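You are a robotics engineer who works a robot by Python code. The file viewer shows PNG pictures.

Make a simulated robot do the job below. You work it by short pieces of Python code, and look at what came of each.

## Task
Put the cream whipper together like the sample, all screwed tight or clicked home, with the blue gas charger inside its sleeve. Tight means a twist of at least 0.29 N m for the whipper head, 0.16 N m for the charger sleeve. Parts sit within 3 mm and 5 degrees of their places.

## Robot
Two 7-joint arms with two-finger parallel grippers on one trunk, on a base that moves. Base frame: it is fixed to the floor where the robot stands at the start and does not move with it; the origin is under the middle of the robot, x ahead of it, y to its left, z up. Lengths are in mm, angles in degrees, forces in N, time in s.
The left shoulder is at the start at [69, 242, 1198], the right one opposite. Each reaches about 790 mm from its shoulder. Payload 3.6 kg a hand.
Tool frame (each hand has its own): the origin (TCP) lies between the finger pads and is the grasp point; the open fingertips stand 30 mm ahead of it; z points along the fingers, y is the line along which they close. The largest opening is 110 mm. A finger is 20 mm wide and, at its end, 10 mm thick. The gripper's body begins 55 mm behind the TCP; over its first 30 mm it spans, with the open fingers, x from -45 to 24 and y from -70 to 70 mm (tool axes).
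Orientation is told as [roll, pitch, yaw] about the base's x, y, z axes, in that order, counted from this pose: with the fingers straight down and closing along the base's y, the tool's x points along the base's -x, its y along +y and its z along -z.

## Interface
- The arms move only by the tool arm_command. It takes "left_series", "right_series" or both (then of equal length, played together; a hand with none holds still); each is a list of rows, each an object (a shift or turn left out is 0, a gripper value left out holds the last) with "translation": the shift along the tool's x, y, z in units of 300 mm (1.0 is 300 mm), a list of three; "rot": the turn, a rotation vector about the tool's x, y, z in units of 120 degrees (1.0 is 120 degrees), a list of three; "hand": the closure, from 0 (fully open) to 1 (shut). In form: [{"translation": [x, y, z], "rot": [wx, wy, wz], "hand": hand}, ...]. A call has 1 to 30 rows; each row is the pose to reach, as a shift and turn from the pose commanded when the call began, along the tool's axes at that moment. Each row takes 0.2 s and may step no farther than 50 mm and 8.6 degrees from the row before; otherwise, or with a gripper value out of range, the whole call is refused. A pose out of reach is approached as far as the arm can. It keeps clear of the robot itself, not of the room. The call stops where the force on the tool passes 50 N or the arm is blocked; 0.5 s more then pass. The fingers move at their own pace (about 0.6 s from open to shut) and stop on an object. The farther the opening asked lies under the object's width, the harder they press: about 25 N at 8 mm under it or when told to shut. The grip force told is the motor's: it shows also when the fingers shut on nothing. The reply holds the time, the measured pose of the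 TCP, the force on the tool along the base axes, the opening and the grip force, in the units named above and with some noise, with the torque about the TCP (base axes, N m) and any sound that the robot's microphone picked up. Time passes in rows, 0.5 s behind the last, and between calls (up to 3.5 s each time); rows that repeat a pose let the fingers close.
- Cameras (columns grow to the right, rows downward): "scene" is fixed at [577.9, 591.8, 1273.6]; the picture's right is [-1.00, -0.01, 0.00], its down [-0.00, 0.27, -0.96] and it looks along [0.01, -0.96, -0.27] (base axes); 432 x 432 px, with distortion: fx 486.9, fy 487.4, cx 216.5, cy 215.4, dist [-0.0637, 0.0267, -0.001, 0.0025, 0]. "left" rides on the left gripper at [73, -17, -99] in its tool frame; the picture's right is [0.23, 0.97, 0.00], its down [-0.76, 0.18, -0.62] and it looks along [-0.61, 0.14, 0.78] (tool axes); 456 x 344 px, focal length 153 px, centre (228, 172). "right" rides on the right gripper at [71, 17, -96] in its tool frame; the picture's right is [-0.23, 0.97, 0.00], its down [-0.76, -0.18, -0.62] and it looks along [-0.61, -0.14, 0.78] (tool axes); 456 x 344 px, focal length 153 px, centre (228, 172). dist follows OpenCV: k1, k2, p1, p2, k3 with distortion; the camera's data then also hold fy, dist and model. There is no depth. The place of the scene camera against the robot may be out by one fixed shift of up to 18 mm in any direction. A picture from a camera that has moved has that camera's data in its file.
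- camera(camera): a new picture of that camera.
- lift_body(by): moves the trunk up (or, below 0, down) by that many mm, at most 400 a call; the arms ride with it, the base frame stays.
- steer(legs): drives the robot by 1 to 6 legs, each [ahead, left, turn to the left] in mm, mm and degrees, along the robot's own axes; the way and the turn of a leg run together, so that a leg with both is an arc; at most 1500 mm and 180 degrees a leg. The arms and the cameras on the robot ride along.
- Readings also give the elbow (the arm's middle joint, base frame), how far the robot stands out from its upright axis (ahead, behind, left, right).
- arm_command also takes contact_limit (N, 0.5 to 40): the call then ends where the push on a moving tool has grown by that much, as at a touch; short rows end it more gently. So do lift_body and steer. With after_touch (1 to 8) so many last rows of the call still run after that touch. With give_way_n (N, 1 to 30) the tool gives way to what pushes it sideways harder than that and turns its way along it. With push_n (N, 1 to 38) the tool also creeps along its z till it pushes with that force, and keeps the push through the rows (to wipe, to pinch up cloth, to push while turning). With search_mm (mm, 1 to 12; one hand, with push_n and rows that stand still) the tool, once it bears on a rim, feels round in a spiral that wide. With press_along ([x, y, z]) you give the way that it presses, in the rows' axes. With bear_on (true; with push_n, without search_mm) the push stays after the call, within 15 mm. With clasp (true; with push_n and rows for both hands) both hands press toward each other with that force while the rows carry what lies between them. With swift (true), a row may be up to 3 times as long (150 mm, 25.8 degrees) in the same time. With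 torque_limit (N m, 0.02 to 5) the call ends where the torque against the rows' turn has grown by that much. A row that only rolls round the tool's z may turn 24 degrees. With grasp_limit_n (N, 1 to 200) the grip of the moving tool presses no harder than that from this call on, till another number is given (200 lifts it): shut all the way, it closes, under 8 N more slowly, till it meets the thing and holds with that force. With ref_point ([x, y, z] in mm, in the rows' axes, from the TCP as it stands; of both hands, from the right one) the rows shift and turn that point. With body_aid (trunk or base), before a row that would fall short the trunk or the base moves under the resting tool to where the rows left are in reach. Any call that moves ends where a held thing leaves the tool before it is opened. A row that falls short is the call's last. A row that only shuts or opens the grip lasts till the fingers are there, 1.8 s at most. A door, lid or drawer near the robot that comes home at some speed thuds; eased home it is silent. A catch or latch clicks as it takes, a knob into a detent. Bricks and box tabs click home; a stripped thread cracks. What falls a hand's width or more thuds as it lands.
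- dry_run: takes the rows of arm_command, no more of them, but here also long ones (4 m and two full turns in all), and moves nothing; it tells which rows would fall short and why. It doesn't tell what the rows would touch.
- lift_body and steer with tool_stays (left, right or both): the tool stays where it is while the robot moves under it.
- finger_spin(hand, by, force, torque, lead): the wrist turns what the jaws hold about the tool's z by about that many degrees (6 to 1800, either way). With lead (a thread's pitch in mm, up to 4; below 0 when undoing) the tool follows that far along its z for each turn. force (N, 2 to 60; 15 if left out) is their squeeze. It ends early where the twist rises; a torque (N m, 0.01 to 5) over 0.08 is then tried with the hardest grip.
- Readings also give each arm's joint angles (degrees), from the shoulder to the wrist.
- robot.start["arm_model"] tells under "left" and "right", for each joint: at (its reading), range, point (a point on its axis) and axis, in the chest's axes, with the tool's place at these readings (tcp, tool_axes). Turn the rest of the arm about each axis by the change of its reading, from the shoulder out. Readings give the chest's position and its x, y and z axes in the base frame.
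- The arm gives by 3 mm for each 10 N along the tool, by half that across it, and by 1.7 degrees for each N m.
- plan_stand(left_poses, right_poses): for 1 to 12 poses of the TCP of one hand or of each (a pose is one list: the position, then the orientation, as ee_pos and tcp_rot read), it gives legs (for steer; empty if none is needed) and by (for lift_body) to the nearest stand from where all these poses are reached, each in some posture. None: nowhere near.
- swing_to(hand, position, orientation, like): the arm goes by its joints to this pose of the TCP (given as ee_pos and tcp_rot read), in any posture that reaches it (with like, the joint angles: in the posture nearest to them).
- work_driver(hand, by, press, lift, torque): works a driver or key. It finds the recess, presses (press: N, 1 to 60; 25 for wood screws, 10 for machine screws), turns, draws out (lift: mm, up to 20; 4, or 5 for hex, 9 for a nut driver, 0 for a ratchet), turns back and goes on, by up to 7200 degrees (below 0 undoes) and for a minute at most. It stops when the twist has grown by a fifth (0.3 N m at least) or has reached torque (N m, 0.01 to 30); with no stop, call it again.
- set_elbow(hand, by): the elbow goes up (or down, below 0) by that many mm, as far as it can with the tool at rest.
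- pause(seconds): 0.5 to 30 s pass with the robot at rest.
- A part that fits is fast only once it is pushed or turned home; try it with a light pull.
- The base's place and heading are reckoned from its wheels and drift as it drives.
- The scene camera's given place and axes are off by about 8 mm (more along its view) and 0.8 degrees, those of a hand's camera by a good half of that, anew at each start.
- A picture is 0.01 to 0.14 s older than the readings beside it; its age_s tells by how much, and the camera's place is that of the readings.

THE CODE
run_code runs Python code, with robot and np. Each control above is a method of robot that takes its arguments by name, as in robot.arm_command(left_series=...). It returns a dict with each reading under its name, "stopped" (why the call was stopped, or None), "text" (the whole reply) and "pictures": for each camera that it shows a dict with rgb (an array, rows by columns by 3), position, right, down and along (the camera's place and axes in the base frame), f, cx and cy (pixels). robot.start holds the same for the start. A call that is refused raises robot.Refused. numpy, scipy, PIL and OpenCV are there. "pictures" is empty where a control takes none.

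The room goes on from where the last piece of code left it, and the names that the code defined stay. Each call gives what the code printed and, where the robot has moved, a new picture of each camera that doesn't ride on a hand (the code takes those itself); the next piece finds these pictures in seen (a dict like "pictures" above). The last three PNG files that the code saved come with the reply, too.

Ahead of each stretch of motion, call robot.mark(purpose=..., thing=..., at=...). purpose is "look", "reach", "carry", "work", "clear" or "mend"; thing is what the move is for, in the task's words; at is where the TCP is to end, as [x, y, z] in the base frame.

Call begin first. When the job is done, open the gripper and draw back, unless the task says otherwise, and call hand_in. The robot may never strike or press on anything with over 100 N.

Request:
begin()

```text
The code runs in /workdir/runs/start0.
t: 0.0
left_ee_pos: [492.5, 117.3, 1236.2]
left_tcp_rot: [0.0, 0.0, 0.0]
left_contact_force: [-1.1, 0.5, -0.4]
left_ft_torque: [-0.01, 0.01, 0.03]
left_finger_gap: 109.9
left_finger_force: 0.1
left_joint angles: [132.1, 23.2, -99.4, 80.0, 163.8, -124.5, 100.4]
left_elbow: [317.9, 337.2, 1365.6]
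right_ee_pos: [323.6, -255.4, 1264.0]
right_tcp_rot: [0.0, 0.0, 0.1]
right_contact_force: [-1.5, 0.0, -0.3]
right_ft_torque: [-0.01, 0.02, -0.01]
right_finger_gap: 110.1
right_finger_force: 0.0
right_joint angles: [137.4, 57.5, -83.0, 117.6, -111.3, 149.7, -171.5]
right_elbow: [214.7, -486.4, 1321.3]
trunk travel left (down, up): [-314.0, 449.0]
robot x, y, heading: [-1.8, 0.9, -0.2]
stands out: [548.0, 270.0, 409.0, 556.0]
chest position: [49.8, 0.3, 1200.9]
chest axes: [[0.9907, 0.0, -0.1358], [0.0, 1.0, 0.0001], [0.1358, -0.0001, 0.9907]]
at 0 s; pictures: scene
```

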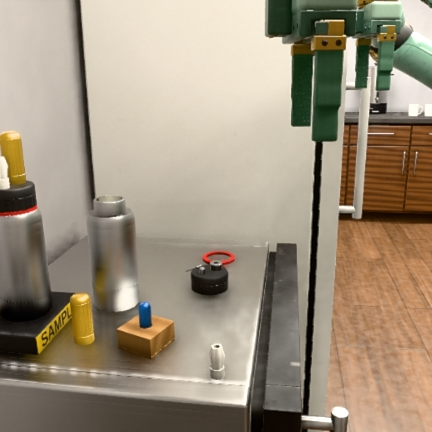

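```python
from PIL import Image
import cv2
print(robot.start.keys())
print(robot.start['arm_model'])
P={}
for c in ['scene','left','right']:
    r=robot.camera(camera=c)
    p=r['pictures'][c]; P[c]=p
    print(c,{k:v for k,v in p.items() if k!='rgb'})
    Image.fromarray(p['rgb']).resize((p['rgb'].shape[1]*3,p['rgb'].shape[0]*3),Image.LANCZOS).save(c+'.png')
print(r.keys())
```

```text
dict_keys(['stopped', 'text', 't', 'left_ee_pos', 'left_tcp_rot', 'left_contact_force', 'left_ft_torque', 'left_finger_gap', 'left_finger_force', 'left_joint angles', 'left_elbow', 'right_ee_pos', 'right_tcp_rot', 'right_contact_force', 'right_ft_torque', 'right_finger_gap', 'right_finger_force', 'right_joint angles', 'right_elbow', 'trunk travel left (down, up)', 'robot x, y, heading', 'stands out', 'chest position', 'chest axes', 'pictures', 'arm_model'])
{'left': {'at': [132.14, 23.24, -99.36, 79.99, 163.8, -124.5, 100.44], 'range': [[-66.0, 170.0], [-23.0, 147.0], [-147.0, 147.0], [2.0, 144.0], [-164.0, 164.0], [-164.0, 164.0], [-172.0, 172.0]], 'point': [[19.4, 173.8, 0.2], [19.4, 241.8, 0.2], [83.1, 278.7, 57.9], [243.5, 338.5, 196.7], [308.0, 278.4, 236.4], [407.9, 117.0, 284.6], [415.3, 117.0, 230.1]], 'axis': [[0.0, -1.0, 0.0001], [-0.6713, 0.0001, 0.7411], [-0.681, -0.3946, -0.6169], [0.6149, 0.1493, -0.7744], [-0.51, 0.8243, -0.246], [-0.9117, 0.1562, 0.38], [-0.1356, 0.0, 0.9908]], 'slides': [False, False, False, False, False, False, False], 'tcp': [433.6, 117.0, 96.3], 'tool_axes': [[-0.9908, -0.0008, -0.1356], [-0.0008, 1.0, -0.0001], [0.1356, 0.0, -0.9908]]}, 'right': {'at': [137.36, 57.55, -83.03, 117.6, -111.28, 149.71, -171.46], 'range': [[-66.0, 170.0], [-23.0, 147.0], [-147.0, 147.0], [2.0, 144.0], [-164.0, 164.0], [-164.0, 164.0], [-172.0, 172.0]], 'point': [[19.4, -173.6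, 0.2], [19.4, -241.6, 0.2], [53.4, -320.6, 37.2], [146.6, -489.3, 143.8], [186.0, -424.4, 203.7], [236.0, -255.4, 289.1], [243.4, -255.4, 234.6]], 'axis': [[0.0, -1.0, 0.0001], [0.736, -0.0001, -0.677], [0.3633, -0.8438, 0.395], [-0.7999, -0.065, 0.5967], [0.2551, 0.863, 0.4361], [-0.0594, 0.8564, -0.513], [0.1359, 0.0, -0.9907]], 'slides': [False, False, False, False, False, False, False], 'tcp': [261.8, -255.4, 100.8], 'tool_axes': [[-0.9907, 0.0001, -0.1359], [0.0, 1.0, 0.0], [0.1359, 0.0, -0.9907]]}}
scene {'position': array([ 577.9,  591.8, 1273.6]), 'right': array([-1.    , -0.0061,  0.    ]), 'down': array([-0.0016,  0.2663, -0.9639]), 'along': array([ 0.0059, -0.9639, -0.2663]), 'f': 486.9, 'cx': 216.5, 'cy': 215.4, 'fy': 487.4, 'dist': array([-0.0637,  0.0267, -0.001 ,  0.0025,  0.    ]), 'model': 'radial', 'age_s': 0.12}
left {'position': array([ 419.1,  100.1, 1336.7]), 'right': array([-0.2275,  0.9738,  0.    ]), 'down': array([0.7624, 0.1781, 0.6221]), 'along': array([ 0.6059,  0.1417, -0.7829]), 'f': 153.0, 'cx': 228.0, 'cy': 172.0, 'age_s': 0.102}
right {'position': array([ 252.9, -238.6, 1360.2]), 'right': array([0.2291, 0.9734, 0.0012]), 'down': array([ 0.7607, -0.1798,  0.6237]), 'along': array([ 0.6074, -0.142 , -0.7816]), 'f': 153.0, 'cx': 228.0, 'cy': 172.0, 'age_s': 0.104}
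dict_keys(['stopped', 'text', 'taken', 'pictures'])
at 0 s; pictures: scene.png, left.png, right.png
```

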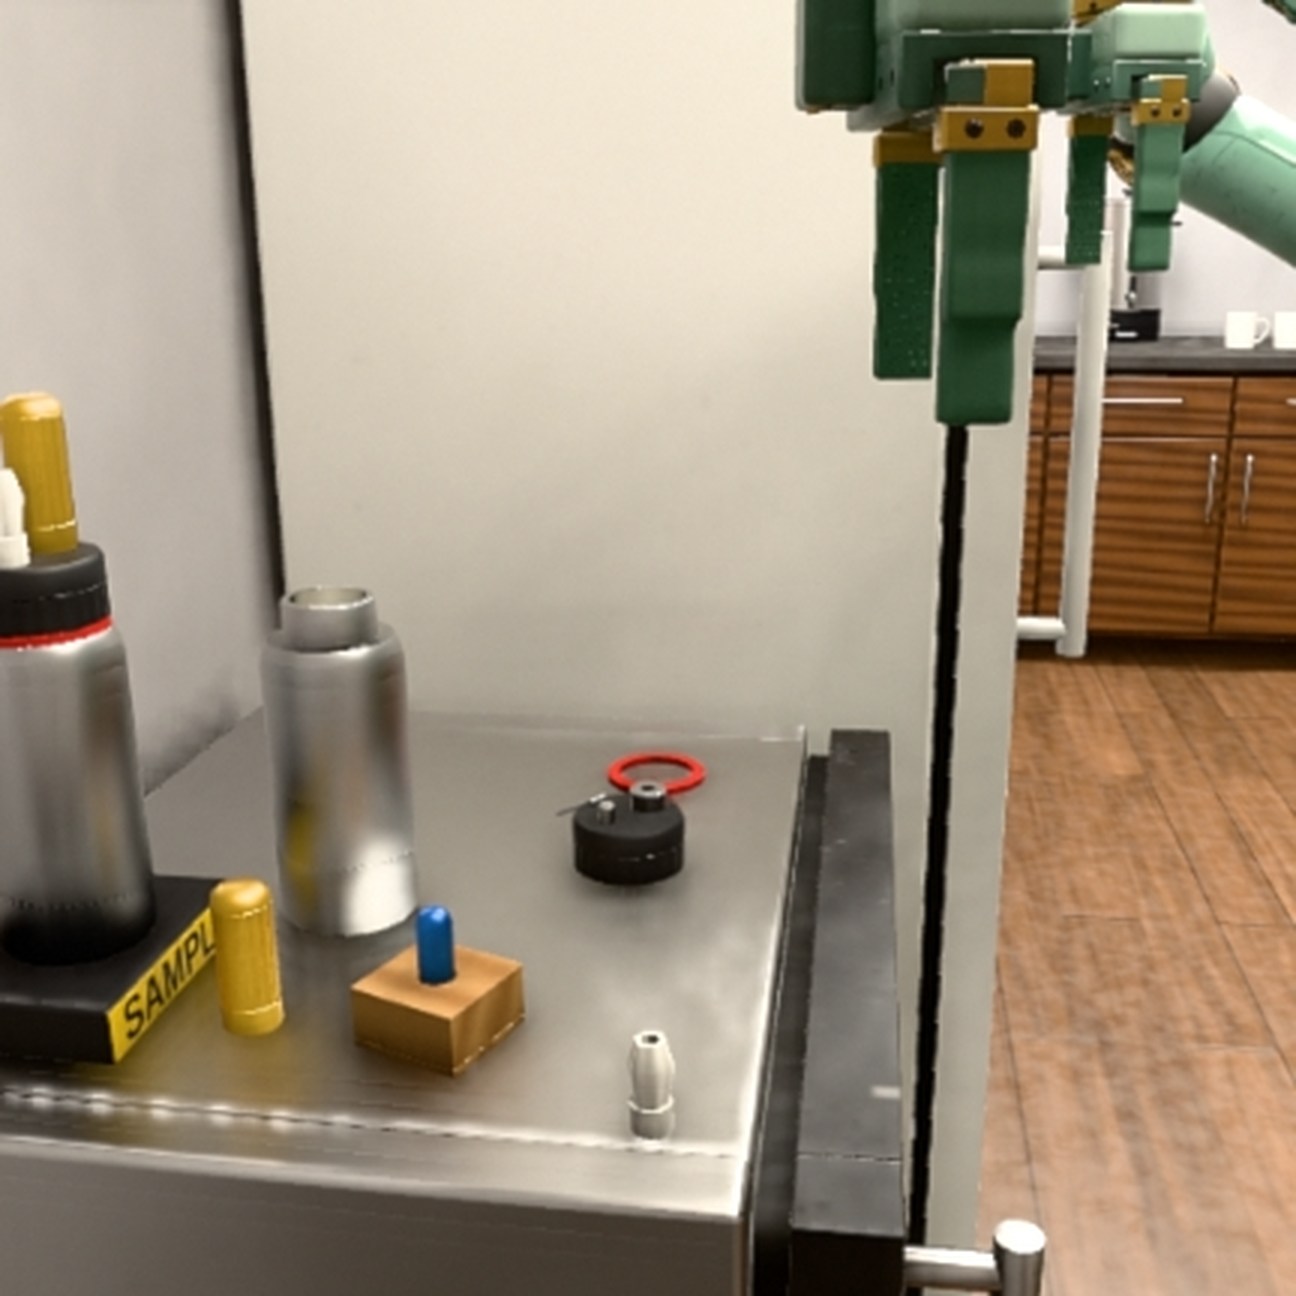

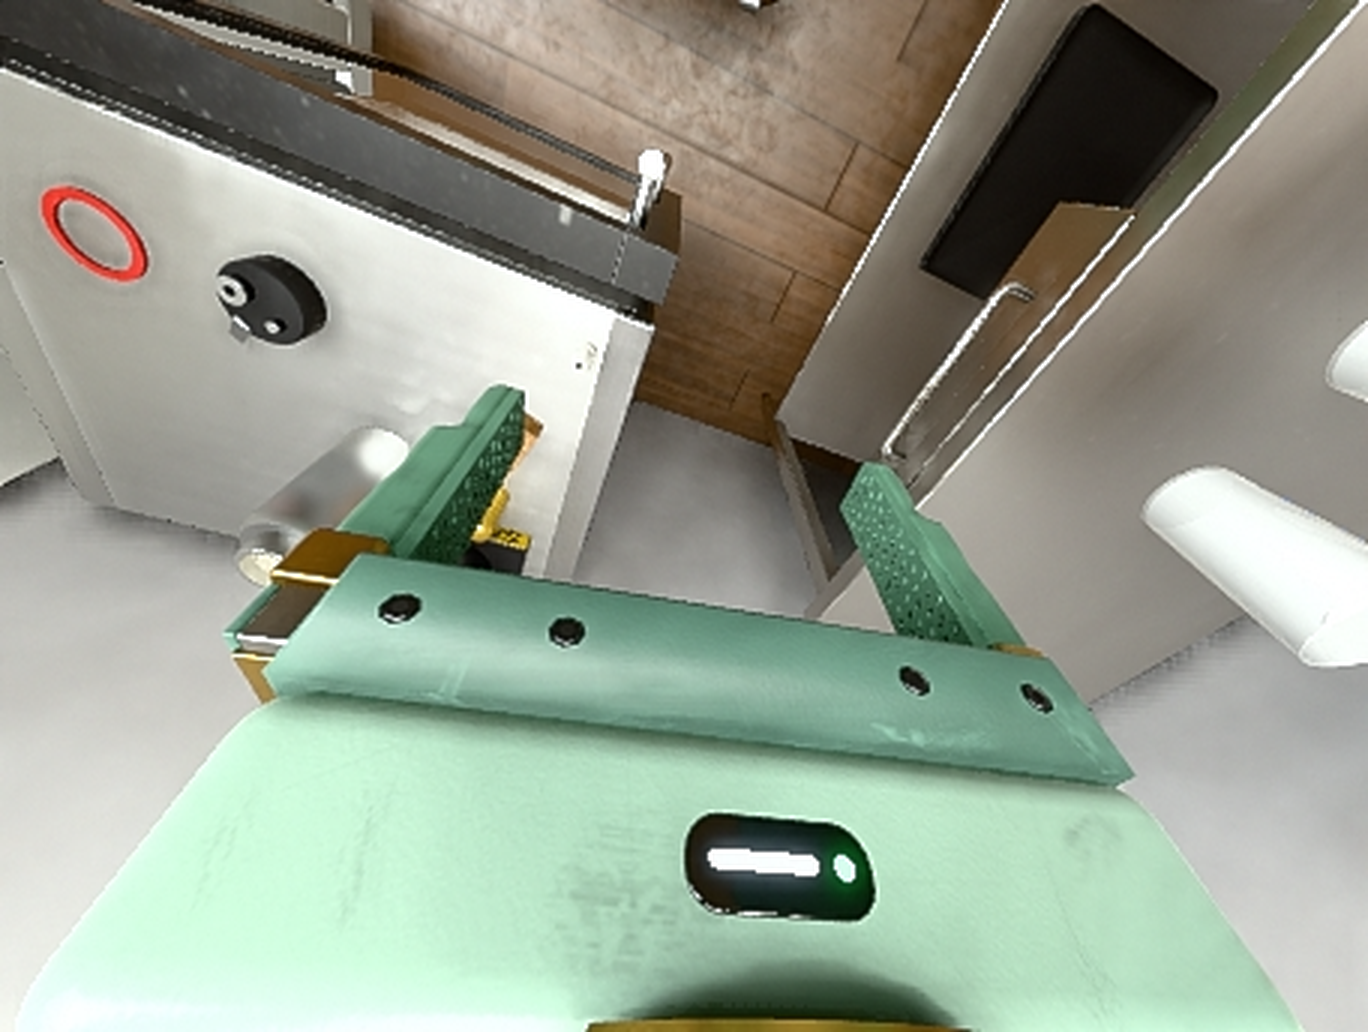

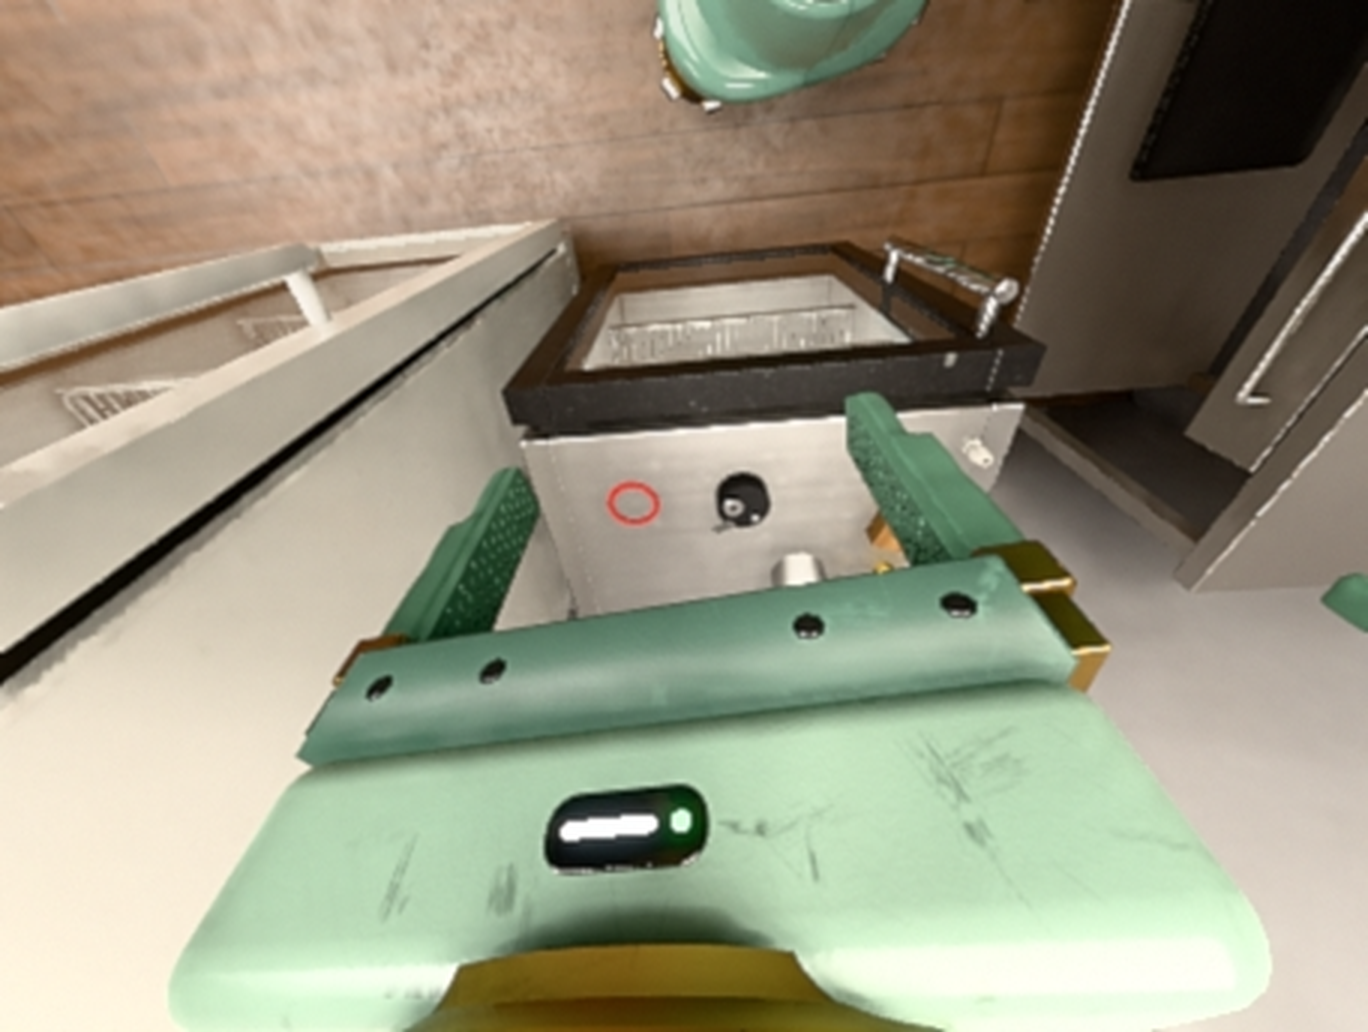

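```python
from scipy.spatial.transform import Rotation as Rot
def ray(p,u,v):
    if 'dist' in p:
        K=np.array([[p['f'],0,p['cx']],[0,p['fy'],p['cy']],[0,0,1]])
        x,y=cv2.undistortPoints(np.array([[[u,v]]],float),K,np.array(p['dist']))[0,0]
    else:
        x=(u-p['cx'])/p['f']; y=(v-p['cy'])/p['f']
    d=x*np.array(p['right'])+y*np.array(p['down'])+np.array(p['along'])
    return np.array(p['position'],float), d/np.linalg.norm(d)
def proj(p,X):
    X=np.atleast_2d(np.array(X,float))-p['position']
    c=np.stack([X@p['right'],X@p['down'],X@p['along']],1)
    if 'dist' in p:
        K=np.array([[p['f'],0,p['cx']],[0,p['fy'],p['cy']],[0,0,1]])
        return cv2.projectPoints(c,np.zeros(3),np.zeros(3),K,np.array(p['dist']))[0][:,0]
    return np.stack([c[:,0]/c[:,2]*p['f']+p['cx'],c[:,1]/c[:,2]*p['f']+p['cy']],1)
def tri(*obs):
    A=np.zeros((3,3));b=np.zeros(3);R=[]
    for p,u,v in obs:
        o,d=ray(p,u,v);M=np.eye(3)-np.outer(d,d);A+=M;b+=M@o;R.append((o,M))
    X=np.linalg.solve(A,b)
    return X.round(1),[round(float(np.linalg.norm(M@(X-o))),1) for o,M in R]
def onz(p,u,v,z):
    o,d=ray(p,u,v);return (o+d*(z-o[2])/d[2]).round(1)
def shot(c,n=4):
    ps=[robot.camera(camera=c)['pictures'][c] for _ in range(n)]
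    p=dict(ps[-1]);p['rgb']=np.mean([q['rgb'].astype(float) for q in ps],0).round().astype(np.uint8)
    for k in ['position','right','down','along']: p[k]=np.mean([q[k] for q in ps],0)
    return p
def crop(p,x0,y0,x1,y1,s,name,grid=20,marks=None,gamma=1):
    im=p['rgb'][y0:y1,x0:x1]
    if gamma!=1: im=(255*(im/255.)**gamma).astype(np.uint8)
    im=cv2.resize(im,None,fx=s,fy=s,interpolation=cv2.INTER_CUBIC).copy()
    if grid:
      for x in range((x0//grid+1)*grid,x1,grid):
        X=int((x-x0+.5)*s);cv2.line(im,(X,0),(X,8),(0,255,255),1);cv2.putText(im,str(x),(X-12,20),0,.4,(0,255,255),1)
      for y in range((y0//grid+1)*grid,y1,grid):
        Y=int((y-y0+.5)*s);cv2.line(im,(0,Y),(8,Y),(0,255,255),1);cv2.putText(im,str(y),(10,Y+4),0,.4,(0,255,255),1)
    if marks is not None:
        for u,v in marks:
            cv2.circle(im,(int((u-x0+.5)*s),int((v-y0+.5)*s)),1,(255,0,255),-1)
    Image.fromarray(im).save(name)
S=shot('scene',8);L0=shot('left',6);R0=shot('right',6)
f=lambda u,v:((u+.5)/3-.5,(v+.5)/3-.5)
print('ring',tri((S,*f(657,772)),(L0,*f(95,233)),(R0,*f(633,502))))
print('valve',tri((S,*f(648,789)),(L0,*f(230,291)),(R0,*f(733,508))))
print('spout',tri((S,*f(606,804)),(L0,*f(271,327)),(R0,*f(755,519))))
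print('nozzle',tri((S,*f(651,1038)),(L0,*f(579,365)),(R0,*f(987,460))))
print('mouth',tri((S,*f(327,598)),(L0,*f(258,565))))
crop(S,0,110,160,370,5,'a.png');crop(S,110,235,270,395,7,'b.png');crop(L0,0,40,220,210,6,'c.png')
```

```text
ring (array([ 577.3, -373.6,  902.9]), [12.5, 14.6, 8.6])
valve (array([ 585.2, -250.7,  938.8]), [10.8, 14.3, 8.4])
spout (array([ 609.5, -228.1,  937.4]), [11.2, 14.0, 8.7])
nozzle (array([583.4,  30.3, 935.5]), [6.9, 12.0, 9.7])
mouth (array([ 752.2, -172.6, 1082.1]), [9.3, 9.3])
at 0 s; pictures: a.png, b.png, c.png
```

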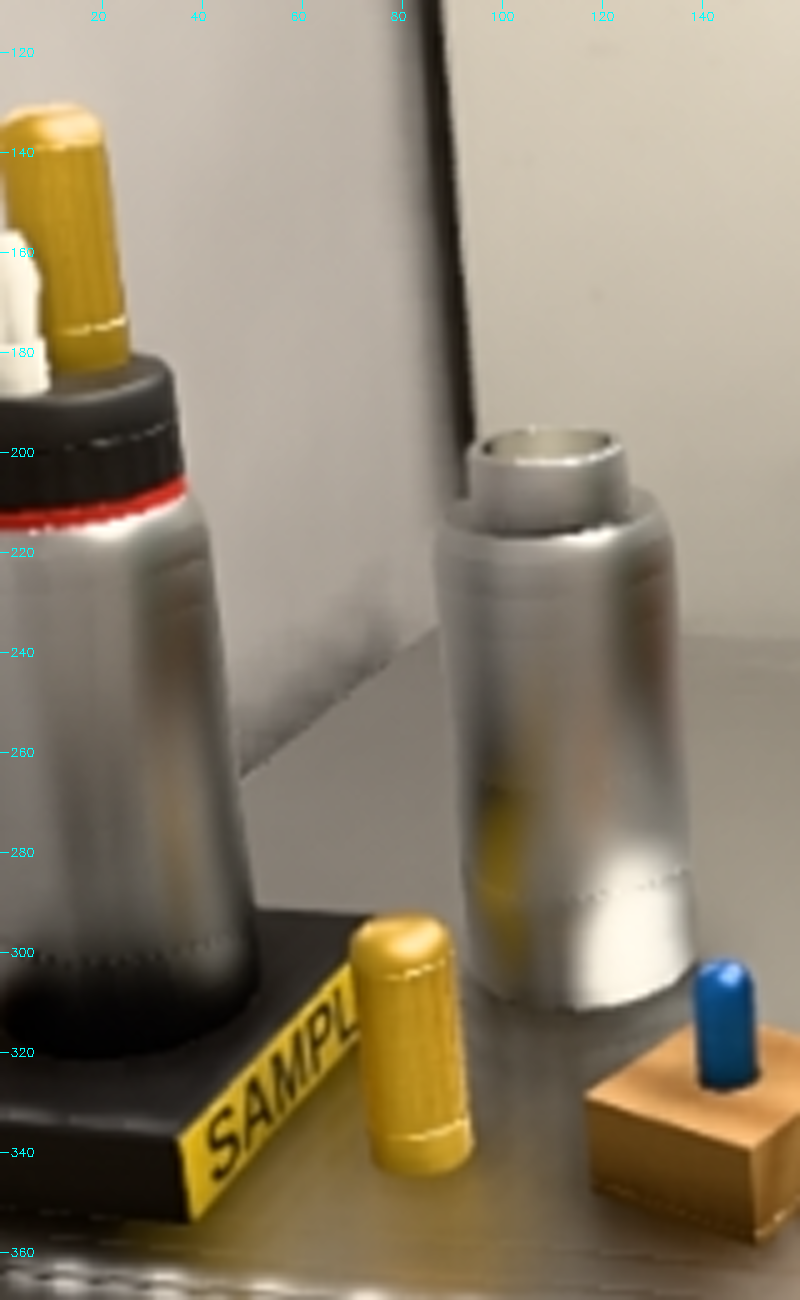

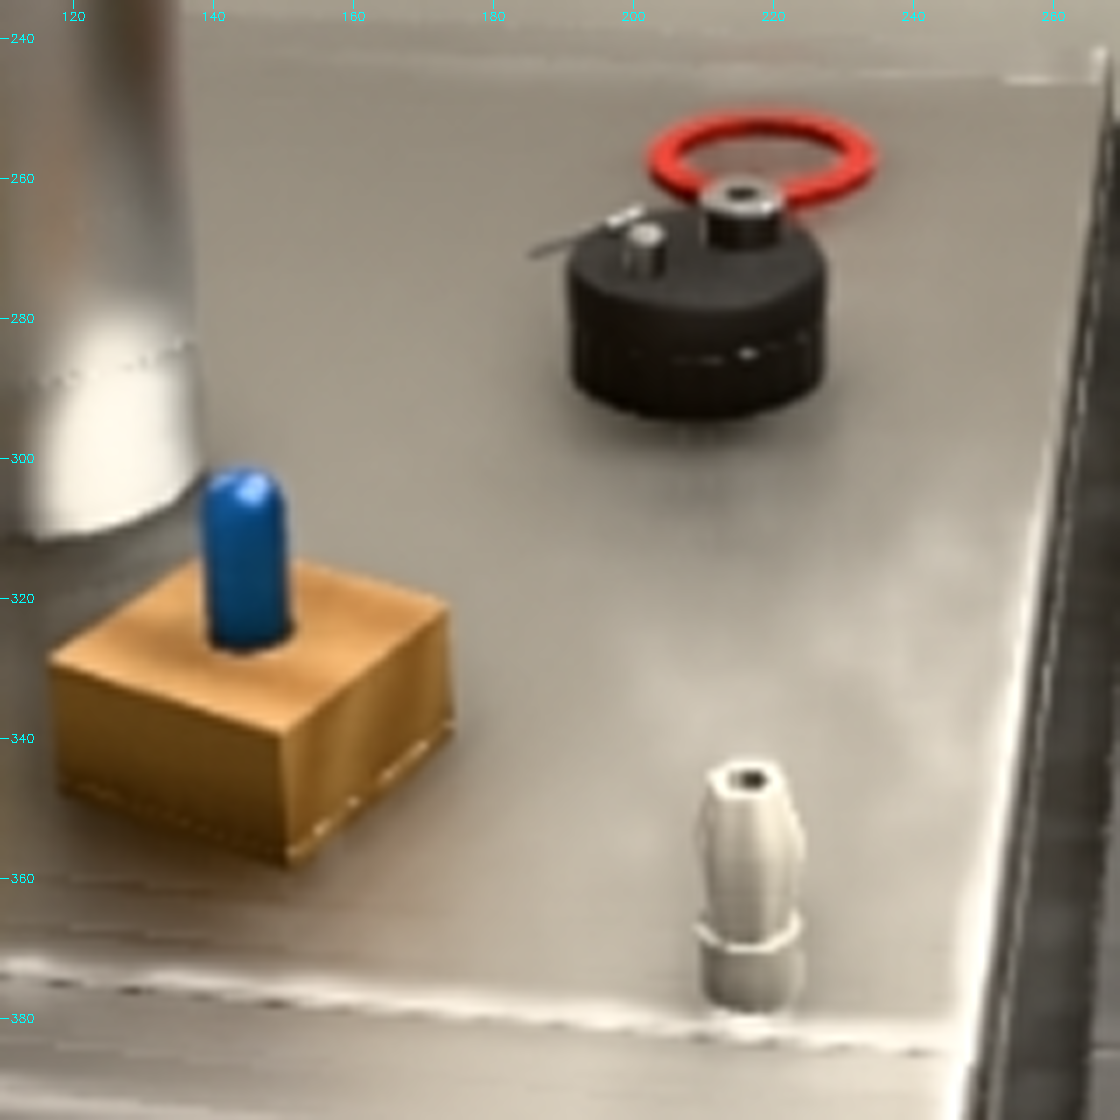

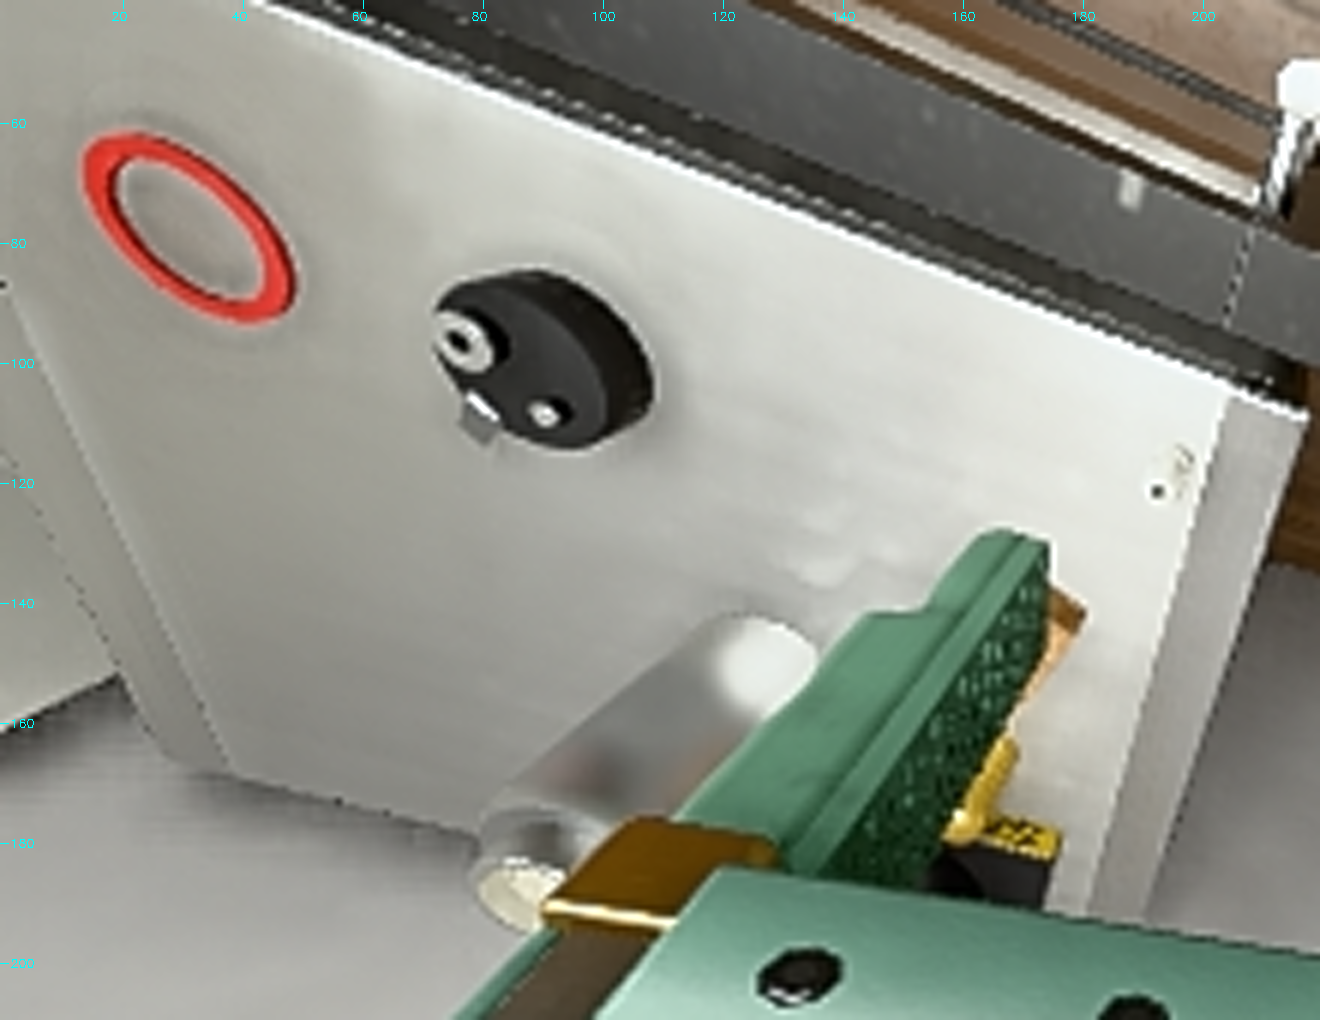

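```python
ZT=897
for n,(u,v) in dict(doorR_front=(503,388),doorL_front=(1046,345),topR=(520,441),topL=(1024,404),backR=(580,615)).items(): print(n,onz(R0,*f(u,v),ZT))
print('handle',tri((S,*f(1020,1235)),(L0,*f(653,160)),(R0,*f(1005,288))))
for n,(u,v) in dict(doorR_bot=(600,264),doorL_bot=(848,241),tall_bot=(560,221),cabL=(1125,0)).items(): print(n,onz(R0,*f(u,v),0),onz(R0,*f(u,v),100))
for z in (0,100,200,300): print('base front',z,onz(R0,*f(745,100),z),onz(R0,*f(662,30),z),onz(R0,*f(915,20),z))
for n,(u,v) in dict(bottle=(115,301),sleeve=(84,340),block=(146,343),nozzle=(217,376),head=(209,287),sampleplate=(37,353),sampleplate2=(76,310),wallcorner=(95,232)).items(): print(n,onz(S,u,v,ZT))
print('cab left', onz(L0,*f(920,505),900),onz(L0,*f(1360,10),900),onz(L0,*f(780,420),0),onz(L0,*f(1000,0),0))
print(robot.plan_stand(left_poses=[[750,-172,1250,0,0,0],[750,-172,1090,0,0,0],[583,30,930,0,0,0],[597,-240,925,0,0,0],[762,-50,960,0,0,0]],right_poses=[[577,-374,928,0,0,0],[750,-172,1110,0,0,0],[750,-172,990,0,-90,30]]))
print(robot.plan_stand(right_poses=[[750,-172,1250,0,0,0],[750,-172,1090,0,0,0],[583,30,930,0,0,0],[597,-240,925,0,0,0],[762,-50,960,0,0,0],[577,-374,928,0,0,0]],left_poses=[[750,-172,1010,0,-90,-20]]))
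crop(L0,130,110,340,230,6,'a.png');crop(R0,120,110,350,230,6,'b.png');crop(S,255,0,432,150,7,'c.png')
```

```text
doorR_front [ 399.4 -469.6  897. ]
doorL_front [482.4  76.9 897. ]
topR [ 461.7 -480.4  897. ]
topL [545.1  69.4 897. ]
backR [ 765.2 -526.4  897. ]
handle (array([428.3,  62.4, 859.2]), [8.3, 13.4, 12.6])
doorR_bot [ 428.9 -508.3    0. ] [ 416.  -488.4  100. ]
doorL_bot [525.1 128.2   0. ] [505.1 101.2 100. ]
tall_bot [ 315.4 -573.     0. ] [ 310.8 -548.4  100. ]
cabL [225.6 672.8   0. ] [227.6 605.8 100. ]
base front 0 [198.7 -88.7   0. ] [  53.9 -238.6    0. ] [158.1 266.2   0. ]
base front 100 [202.7 -99.7 100. ] [  68.5 -238.6  100. ] [165.1 229.1 100. ]
base front 200 [ 206.6 -110.7  200. ] [  83.2 -238.6  200. ] [172.1 192.  200. ]
base front 300 [ 210.6 -121.7  300. ] [  97.8 -238.6  300. ] [179.  154.8 300. ]
bottle [ 763.8 -197.8  897. ]
sleeve [783.1 -60.9 897. ]
block [687.5 -54.2 897. ]
nozzle [580.9  29.5 897. ]
head [ 597.4 -261.3  897. ]
sampleplate [841.8 -22.3 897. ]
sampleplate2 [ 823.7 -160.9  897. ]
wallcorner [ 901.  -607.4  897. ]
cab left [675.7 447.4 900. ] [249.5 509.2 900. ] [1000.5  546.9    0. ] [ 50.6 649.1   0. ]
{'stopped': None, 'text': 'legs: None\nby: None', 'legs': None, 'by': None, 'pictures': {}}
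{'stopped': None, 'text': 'legs: [[150.0, -75.0, 0.0], [0.0, 0.0, 15.0]]\nby: -100.0', 'legs': [[150.0, -75.0, 0.0], [0.0, 0.0, 15.0]], 'by': -100.0, 'pictures': {}}
at 0 s; pictures: scene, a.png, b.png, c.png
```

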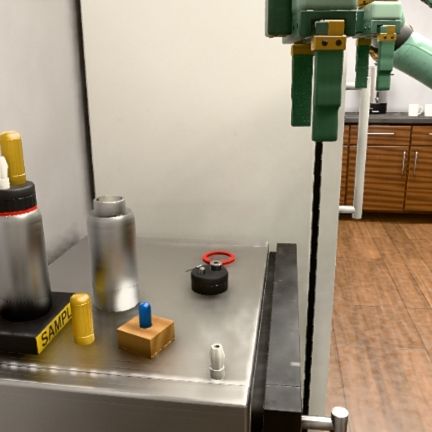

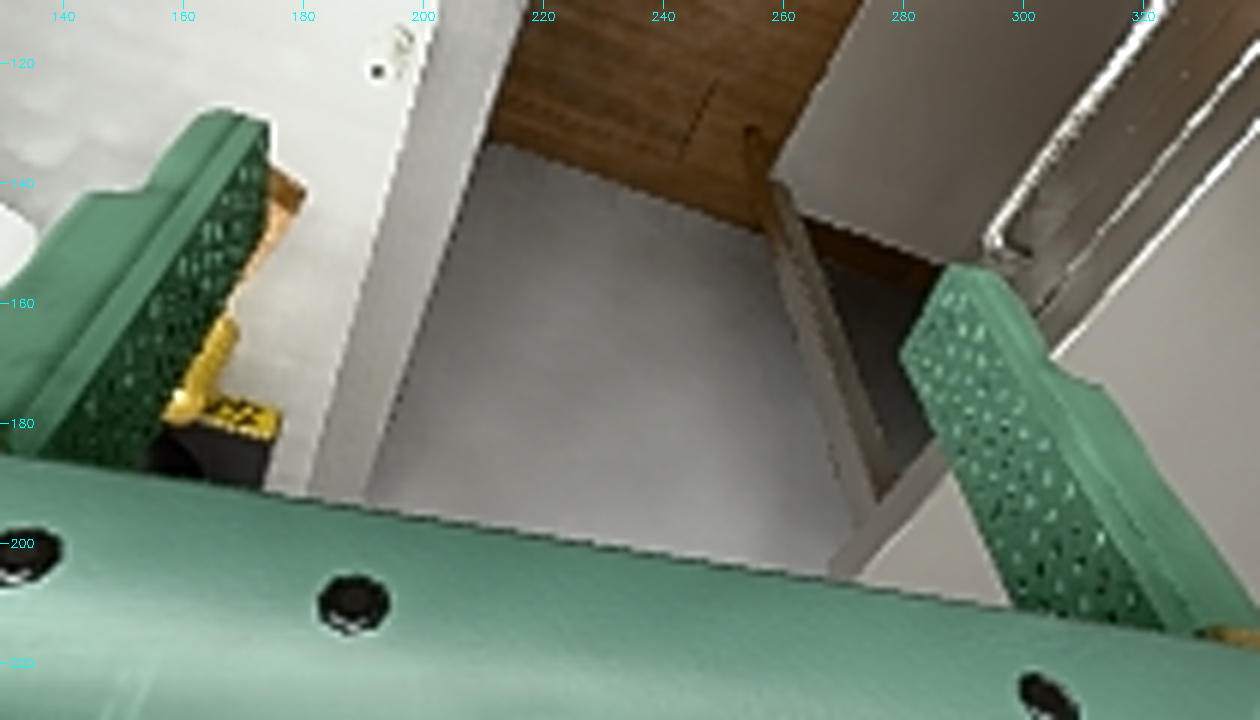

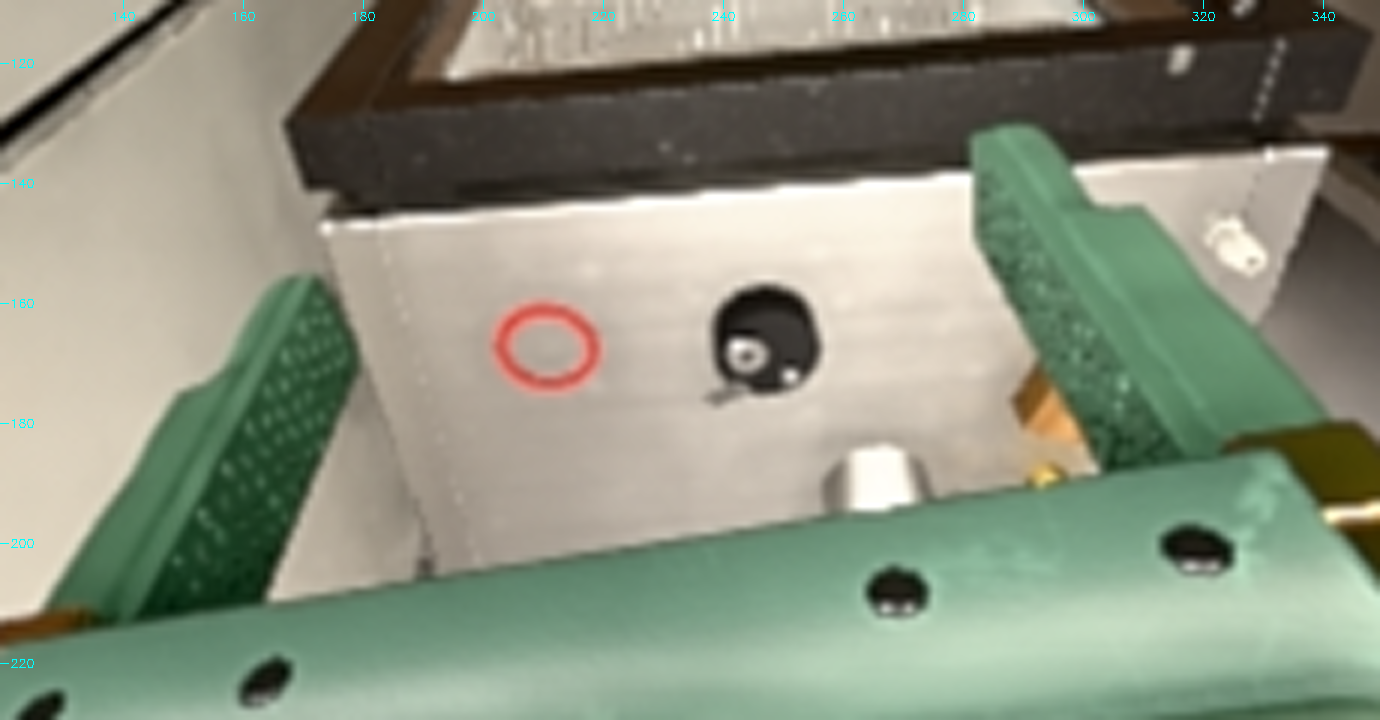

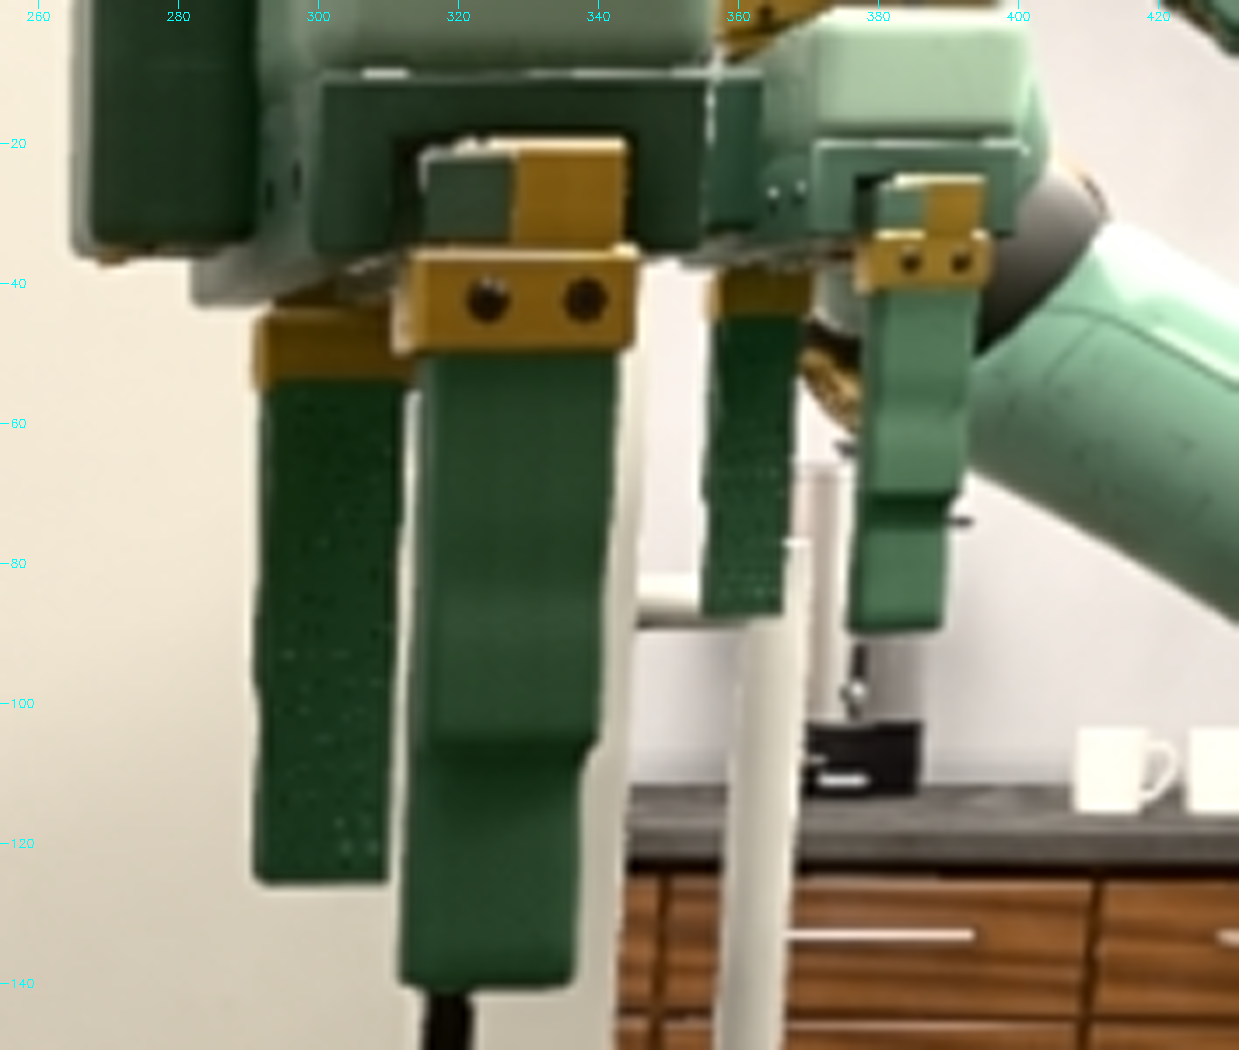

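```python
from scipy.optimize import least_squares
AM=robot.start['arm_model']
R00=np.diag([-1.,1,-1])
def rpy2R(a): return Rot.from_euler('xyz',a,degrees=True).as_matrix()@R00
def R2rpy(R): return Rot.from_matrix(R@R00.T).as_euler('xyz',degrees=True)
def fk(h,q,chest):
    m=AM[h];R=np.eye(3);t=np.zeros(3);pts=[]
    for i in range(7):
        a=np.array(m['axis'][i]);a/=np.linalg.norm(a);p=np.array(m['point'][i])
        pts.append(R@p+t)
        Ri=Rot.from_rotvec(a*np.radians(q[i]-m['at'][i])).as_matrix()
        t=R@(p-Ri@p)+t;R=R@Ri
    cp,cR=chest
    return cR@(R@np.array(m['tcp'])+t)+cp, cR@R@np.array(m['tool_axes']).T, np.array(pts)@cR.T+cp
def chest_of(r): return np.array(r['chest position']),np.array(r['chest axes']).T
C0=chest_of(robot.start)
for h in ('left','right'):
    p,R,pts=fk(h,AM[h]['at'],C0);print(p,R2rpy(R),pts.round())
def ik(h,p,R,chest,q0,w=0.02):
    lo,hi=np.array(AM[h]['range']).T
    def res(q):
        pp,RR,_=fk(h,q,chest)
        return np.r_[pp-p,300*Rot.from_matrix(RR@R.T).as_rotvec(),w*(q-q0)]
    s=least_squares(res,np.clip(q0,lo+.01,hi-.01),bounds=(lo,hi))
    return s.x,np.linalg.norm(s.fun[:6])
# tall fridge front corner
def hint(a,b):
    (o1,d1),(o2,d2)=a,b
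    t=np.linalg.solve(np.c_[d1[:2],-d2[:2]],(o2-o1)[:2]);return (o1+t[0]*d1).round(),(o2+t[1]*d2).round()
print('black seal',hint(ray(S,*f(950,600)),ray(R0,*f(300,440))))
print('door corner',hint(ray(S,*f(1015,600)),ray(R0,*f(300,338))))
for nm,p in (('left',L0),('right',R0)):
    for h in ([nm]):
        pos=np.array(robot.start[h+'_ee_pos']);R=rpy2R(robot.start[h+'_tcp_rot'])
        X=np.array([[sx*10,sy*55,30] for sy in(-1,1) for sx in(-1,1)])@R.T+pos
        print(nm,proj(p,X).round(1).tolist(),'scene',proj(S,X).round(1).tolist())
r=robot.dry_run(left_series=[{'translation':[0,0,0.3]}]);print(r)
```

```text
[ 492.44506  117.29037 1237.43323] [0.00598215 0.01212608 0.04562471] [[  69.  174. 1198.]
 [  69.  242. 1198.]
 [ 140.  279. 1247.]
 [ 318.  339. 1363.]
 [ 387.  279. 1393.]
 [ 493.  117. 1427.]
 [ 492.  117. 1372.]]
[ 322.8539  -255.11008 1265.18458] [ 0.00570342 -0.00567634 -0.00325449] [[  69. -173. 1198.]
 [  69. -241. 1198.]
 [ 108. -320. 1230.]
 [ 215. -489. 1323.]
 [ 262. -424. 1377.]
 [ 323. -255. 1455.]
 [ 323. -255. 1400.]]
black seal (array([ 346., -540., 1000.]), array([ 346., -540., 1072.]))
door corner (array([ 294., -543., 1000.]), array([ 294., -543., 1009.]))
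left [[170.1, 146.7], [170.0, 127.2], [276.2, 167.5], [284.7, 151.7]] scene [[289.0, 145.4], [307.4, 145.4], [306.4, 161.6], [329.4, 161.7]]
right [[178.1, 167.8], [169.1, 151.5], [287.7, 145.9], [287.9, 125.6]] scene [[354.2, 104.2], [365.1, 104.2], [372.6, 107.4], [385.0, 107.4]]
{'stopped': None, 'text': 'every row is in reach', 'every row is in reach': '', 'pictures': {}}
at 0 s; pictures: scene
```

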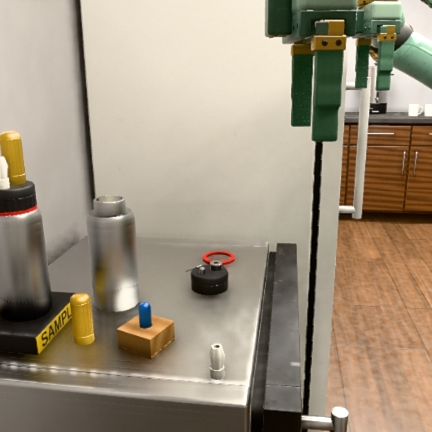

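```python
S['cam']='scene';L0['cam']='left';R0['cam']='right'
CAL={c:np.zeros(6) for c in('scene','left','right')}
def cor(p,c=None):
    c=CAL[p['cam']] if c is None else c
    A=np.stack([p['right'],p['down'],p['along']],1)
    U,_,Vt=np.linalg.svd(A);A=U@Vt
    q=dict(p);q['position']=p['position']+A@c[:3]
    B=A@Rot.from_rotvec(np.radians(c[3:6])).as_matrix()
    q['right'],q['down'],q['along']=B.T
    return q
def tips(h,r,g=55):
    pos=np.array(r[h+'_ee_pos']);R=rpy2R(r[h+'_tcp_rot'])
    return np.array([[sx*10,sy*g,30] for sy in(-1,1) for sx in(-1,1)])@R.T+pos
tl,tr=tips('left',robot.start),tips('right',robot.start)
tlo,tro=tips('left',robot.start,65),tips('right',robot.start,65)
known=[(S,tl[0],(290.5,125.5)),(S,tl[1],(309.5,125.5)),(S,tl[2],(311,140)),(S,tlo[3],(336.3,140.7)),
(S,tr[0],(354.3,87)),(S,tr[1],(365.7,87)),(S,tr[2],(375.2,89.3)),(S,tro[3],(388.7,89.3)),
(L0,tl[1],(173.5,129.5)),(L0,tl[3],(287,153)),(L0,tl[2],(279,168)),
(R0,tr[0],(178.7,168)),(R0,tr[1],(171,154.5)),(R0,tr[3],(281,131)),(R0,tr[2],(281.5,148))]
pts={'ring':[(S,(218.3,257)),(L0,(31.8,77.2)),(R0,(210.7,167.2))],
'valve':[(S,(215.3,262.2)),(L0,(75.8,96.3)),(R0,(243.8,168.7))],
'spout':[(S,(201.7,267.7)),(L0,(90,108.3)),(R0,(251.2,172.3))],
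'nozzle':[(S,(216.7,345.8)),(L0,(192.4,121.3)),(R0,(328.5,153.2))],
'mouth':[(S,(109,198.3)),(L0,(86,188))],
'sleevetop':[(S,(79.5,294)),(L0,(158.5,177.5))],
'handle':[(S,f(1020,1235)),(L0,f(653,160)),(R0,f(1005,288))],
'doorR':[(S,f(889,732)),(R0,f(503,388))],
'doorL':[(S,f(902,1237)),(R0,f(1046,345)),(L0,f(678,256))],
'topL':[(S,f(742,1213)),(R0,f(1024,404)),(L0,f(654,326))],
'topR':[(S,f(803,727)),(R0,f(520,441))],
}
names=list(pts);X0=np.array([tri(*[(p,*uv) for p,uv in pts[n]])[0] for n in names])
sig={'scene':np.r_[12,12,15,.8,.8,.8],'left':np.r_[3,3,6,.45,.45,.45],'right':np.r_[3,3,6,.45,.45,.45]}
def res(x):
    cal={c:x[6*i:6*i+6] for i,c in enumerate(CAL)};X=x[18:].reshape(-1,3);o=[]
    Q={id(p):cor(p,cal[p['cam']]) for p in(S,L0,R0)}
    for p,Xk,uv in known:o+=list((proj(Q[id(p)],Xk)[0]-uv)/1.0)
    for n,Xi in zip(names,X):
        for p,uv in pts[n]:o+=list((proj(Q[id(p)],Xi)[0]-uv)/.6)
    for c in cal:o+=list(cal[c]/sig[c])
    return np.array(o)
s=least_squares(res,np.r_[np.zeros(18),X0.ravel()],loss='soft_l1')
for i,c in enumerate(CAL):CAL[c]=s.x[6*i:6*i+6];print(c,CAL[c].round(2))
for n,X in zip(names,s.x[18:].reshape(-1,3)):print(n,X.round(1))
print(s.fun.round(1))
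for nm,p in(('left',L0),('right',R0)):
    pos=np.array(robot.start[nm+'_ee_pos']);R=rpy2R(robot.start[nm+'_tcp_rot']);print(R.T@(p['position']-pos),R.T@(cor(p)['position']-pos))
```

```text
scene [-4.    9.12  8.28 -1.02  0.19  0.84]
left [-1.77 -0.72 -1.26  0.18 -0.35 -0.05]
right [  0.69  -0.51 -10.66   0.17   0.54  -0.14]
ring [ 581.7 -379.1  885.1]
valve [ 588.1 -251.7  925. ]
spout [ 612.3 -227.5  924.2]
nozzle [585.8  36.7 925.8]
mouth [ 760.9 -188.9 1064.7]
sleevetop [783.8 -52.  958.1]
handle [429.4  68.9 846.7]
doorR [ 401.7 -475.5  878. ]
doorL [487.6 105.4 876.3]
topL [550.2  95.  880.8]
topR [ 467.1 -485.7  879.3]
[ 0.7  0.3  0.4  0.1 -0.6 -0.4  0.3  0.3  0.4 -0.   0.1 -0.1 -1.3 -0.2
 -0.1 -0.   0.2 -0.5  0.1  0.1 -0.5  0.8  0.3  0.8 -0.2 -0.9  0.  -0.6
 -0.2  0.9  0.2  0.  -0.   0.3 -0.1  0.  -0.3 -0.2  0.2 -0.6  0.   0.1
 -0.1  0.   0.  -0.3  0.1  0.3 -0.2 -0.3  1.  -0.1 -0.6 -0.5  0.3  0.4
 -0.2  1.  -0.1 -0.1  0.1 -0.2  0.6  0.1 -0.9  0.7  0.1  0.3 -0.  -0.
  0.  -0.  -0.3 -0.   0.2  0.1  0.1 -0.7 -0.3 -0.   0.5 -0.6 -0.4 -0.3
  0.   0.  -0.   0.1 -0.3  0.8  0.6 -1.3  0.2  1.  -0.6 -0.2 -0.2  0.4
 -0.8 -0.1  0.2 -0.2 -1.8  0.4  1.2 -0.3]
[  73.4  -17.2 -100.5] [  74.31364216  -19.23109882 -101.03637818]
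[ 70.6705708   16.92336913 -96.2       ] [  77.37096465   19.21370733 -104.2147285 ]
at 0 s; pictures: none, as the robot has not moved
```

```python
ZT=882;Sc,Lc,Rc=cor(S),cor(L0),cor(R0)
print('black seal',hint(ray(Sc,*f(950,600)),ray(Rc,*f(300,440))))
print('door corner',hint(ray(Sc,*f(1015,600)),ray(Rc,*f(300,338))))
print('tall handle',hint(ray(Sc,*f(1072,640)),ray(Rc,*f(310,257))))
for n,(u,v) in dict(bottle=(115,301),sleeve=(84,340),block=(146,343),nozzle=(217,376),head=(209,287),sampleplate=(37,353),sampleplate2=(76,310),wallcorner=(95,232)).items(): print(n,onz(Sc,u,v,ZT))
print('sample',onz(Sc,22,308,ZT+25))
def chest_at(x,y,th,dz=0):
    Rz=Rot.from_euler('z',th,degrees=True).as_matrix()
    return Rz@C0[0]+[x,y,dz],Rz@C0[1]
def Rside(psi,dip=0):
    z=np.array([np.cos(np.radians(psi))*np.cos(np.radians(dip)),np.sin(np.radians(psi))*np.cos(np.radians(dip)),-np.sin(np.radians(dip))])
    y=np.cross(z,[0,0,1.]);y/=np.linalg.norm(y);return np.stack([np.cross(y,z),y,z],1)
C1=chest_at(145,-85,-30)
rng=np.random.default_rng(0)
np.set_printoptions(suppress=True,linewidth=160)
def sols(h,p,R,C,n=14):
    lo,hi=np.array(AM[h]['range']).T;out=[]
    for i in range(n):
        q,e=ik(h,np.array(p,float),R,C,rng.uniform(lo,hi),w=.002)
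        if e<1: out.append((q,fk(h,q,C)[2][3]))
    out.sort(key=lambda a:a[1][2]);return out
print('right grasp',R2rpy(Rside(20)))
for q,e in sols('right',[750,-193,1012],Rside(20),C1):print(q.round(),e.round())
print('right pre')
for q,e in sols('right',[430,-300,1040],Rside(20),C1,20):print(q.round(),e.round())
print('left')
for q,e in sols('left',[761,-189,1090],rpy2R([0,0,-30]),C1,20):print(q.round(),e.round())
```

```text
black seal (array([ 345., -545.,  964.]), array([ 345., -545., 1068.]))
door corner (array([ 291., -552.,  962.]), array([ 291., -552.,  999.]))
tall handle (array([ 244., -545.,  930.]), array([ 244., -545.,  943.]))
bottle [ 763.6 -182.2  882. ]
sleeve [784.9 -52.7 882. ]
block [690.3 -43.5 882. ]
nozzle [585.9  39.4 882. ]
head [ 599.9 -236.2  882. ]
sampleplate [844.  -17.2 882. ]
sampleplate2 [ 823.5 -149.2  882. ]
wallcorner [ 890.9 -567.9  882. ]
sample [ 897.4 -108.3  907. ]
solution.py:74: UserWarning: Gimbal lock detected. Setting third angle to zero since it is not possible to uniquely determine all angles.
right grasp [160.  90.   0.]
[ 36. -23. -30.  69.  46. -24. 145.] [ 288. -290.  964.]
[  36.  -23.  -30.   69. -146.   24.  -47.] [ 288. -290.  964.]
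[  36.  -23.  -30.   69. -146.   24.  -47.] [ 288. -290.  964.]
[  42.  -16.  -41.   70. -156.   18.  -21.] [ 294. -328.  966.]
[  43.  -15.  -44.   70. -159.   17.  -14.] [ 296. -337.  968.]
[  45.  -12.  -48.   69.   20.  -15. -172.] [ 300. -351.  973.]
[  49.   -9.  -55.   69.    4.  -14. -149.] [ 307. -371.  982.]
[  56.   -6.  -65.   69.  -19.  -16. -113.] [ 318. -398. 1002.]
[  86.   -5. -111.   69.  128.   40.  122.] [ 370. -433. 1125.]
right pre
left
[  88.   26.  -55.   71.  136. -154.  103.] [ 634.   45. 1166.]
[  96.   29.  -70.   71.  133. -137.   91.] [ 638.   60. 1198.]
[  96.   30.  -71.   71.  133. -136.   91.] [ 638.   60. 1200.]
[  97.   30.  -73.   71. -145.  134.  170.] [ 638.   62. 1205.]
[ 112.   31.  -99.   71.  139. -113.   76.] [ 632.   69. 1263.]
[ 128.   24. -130.   71.  153.  -92.   59.] [ 608.   52. 1330.]
at 0 s; pictures: none, as the robot has not moved
```

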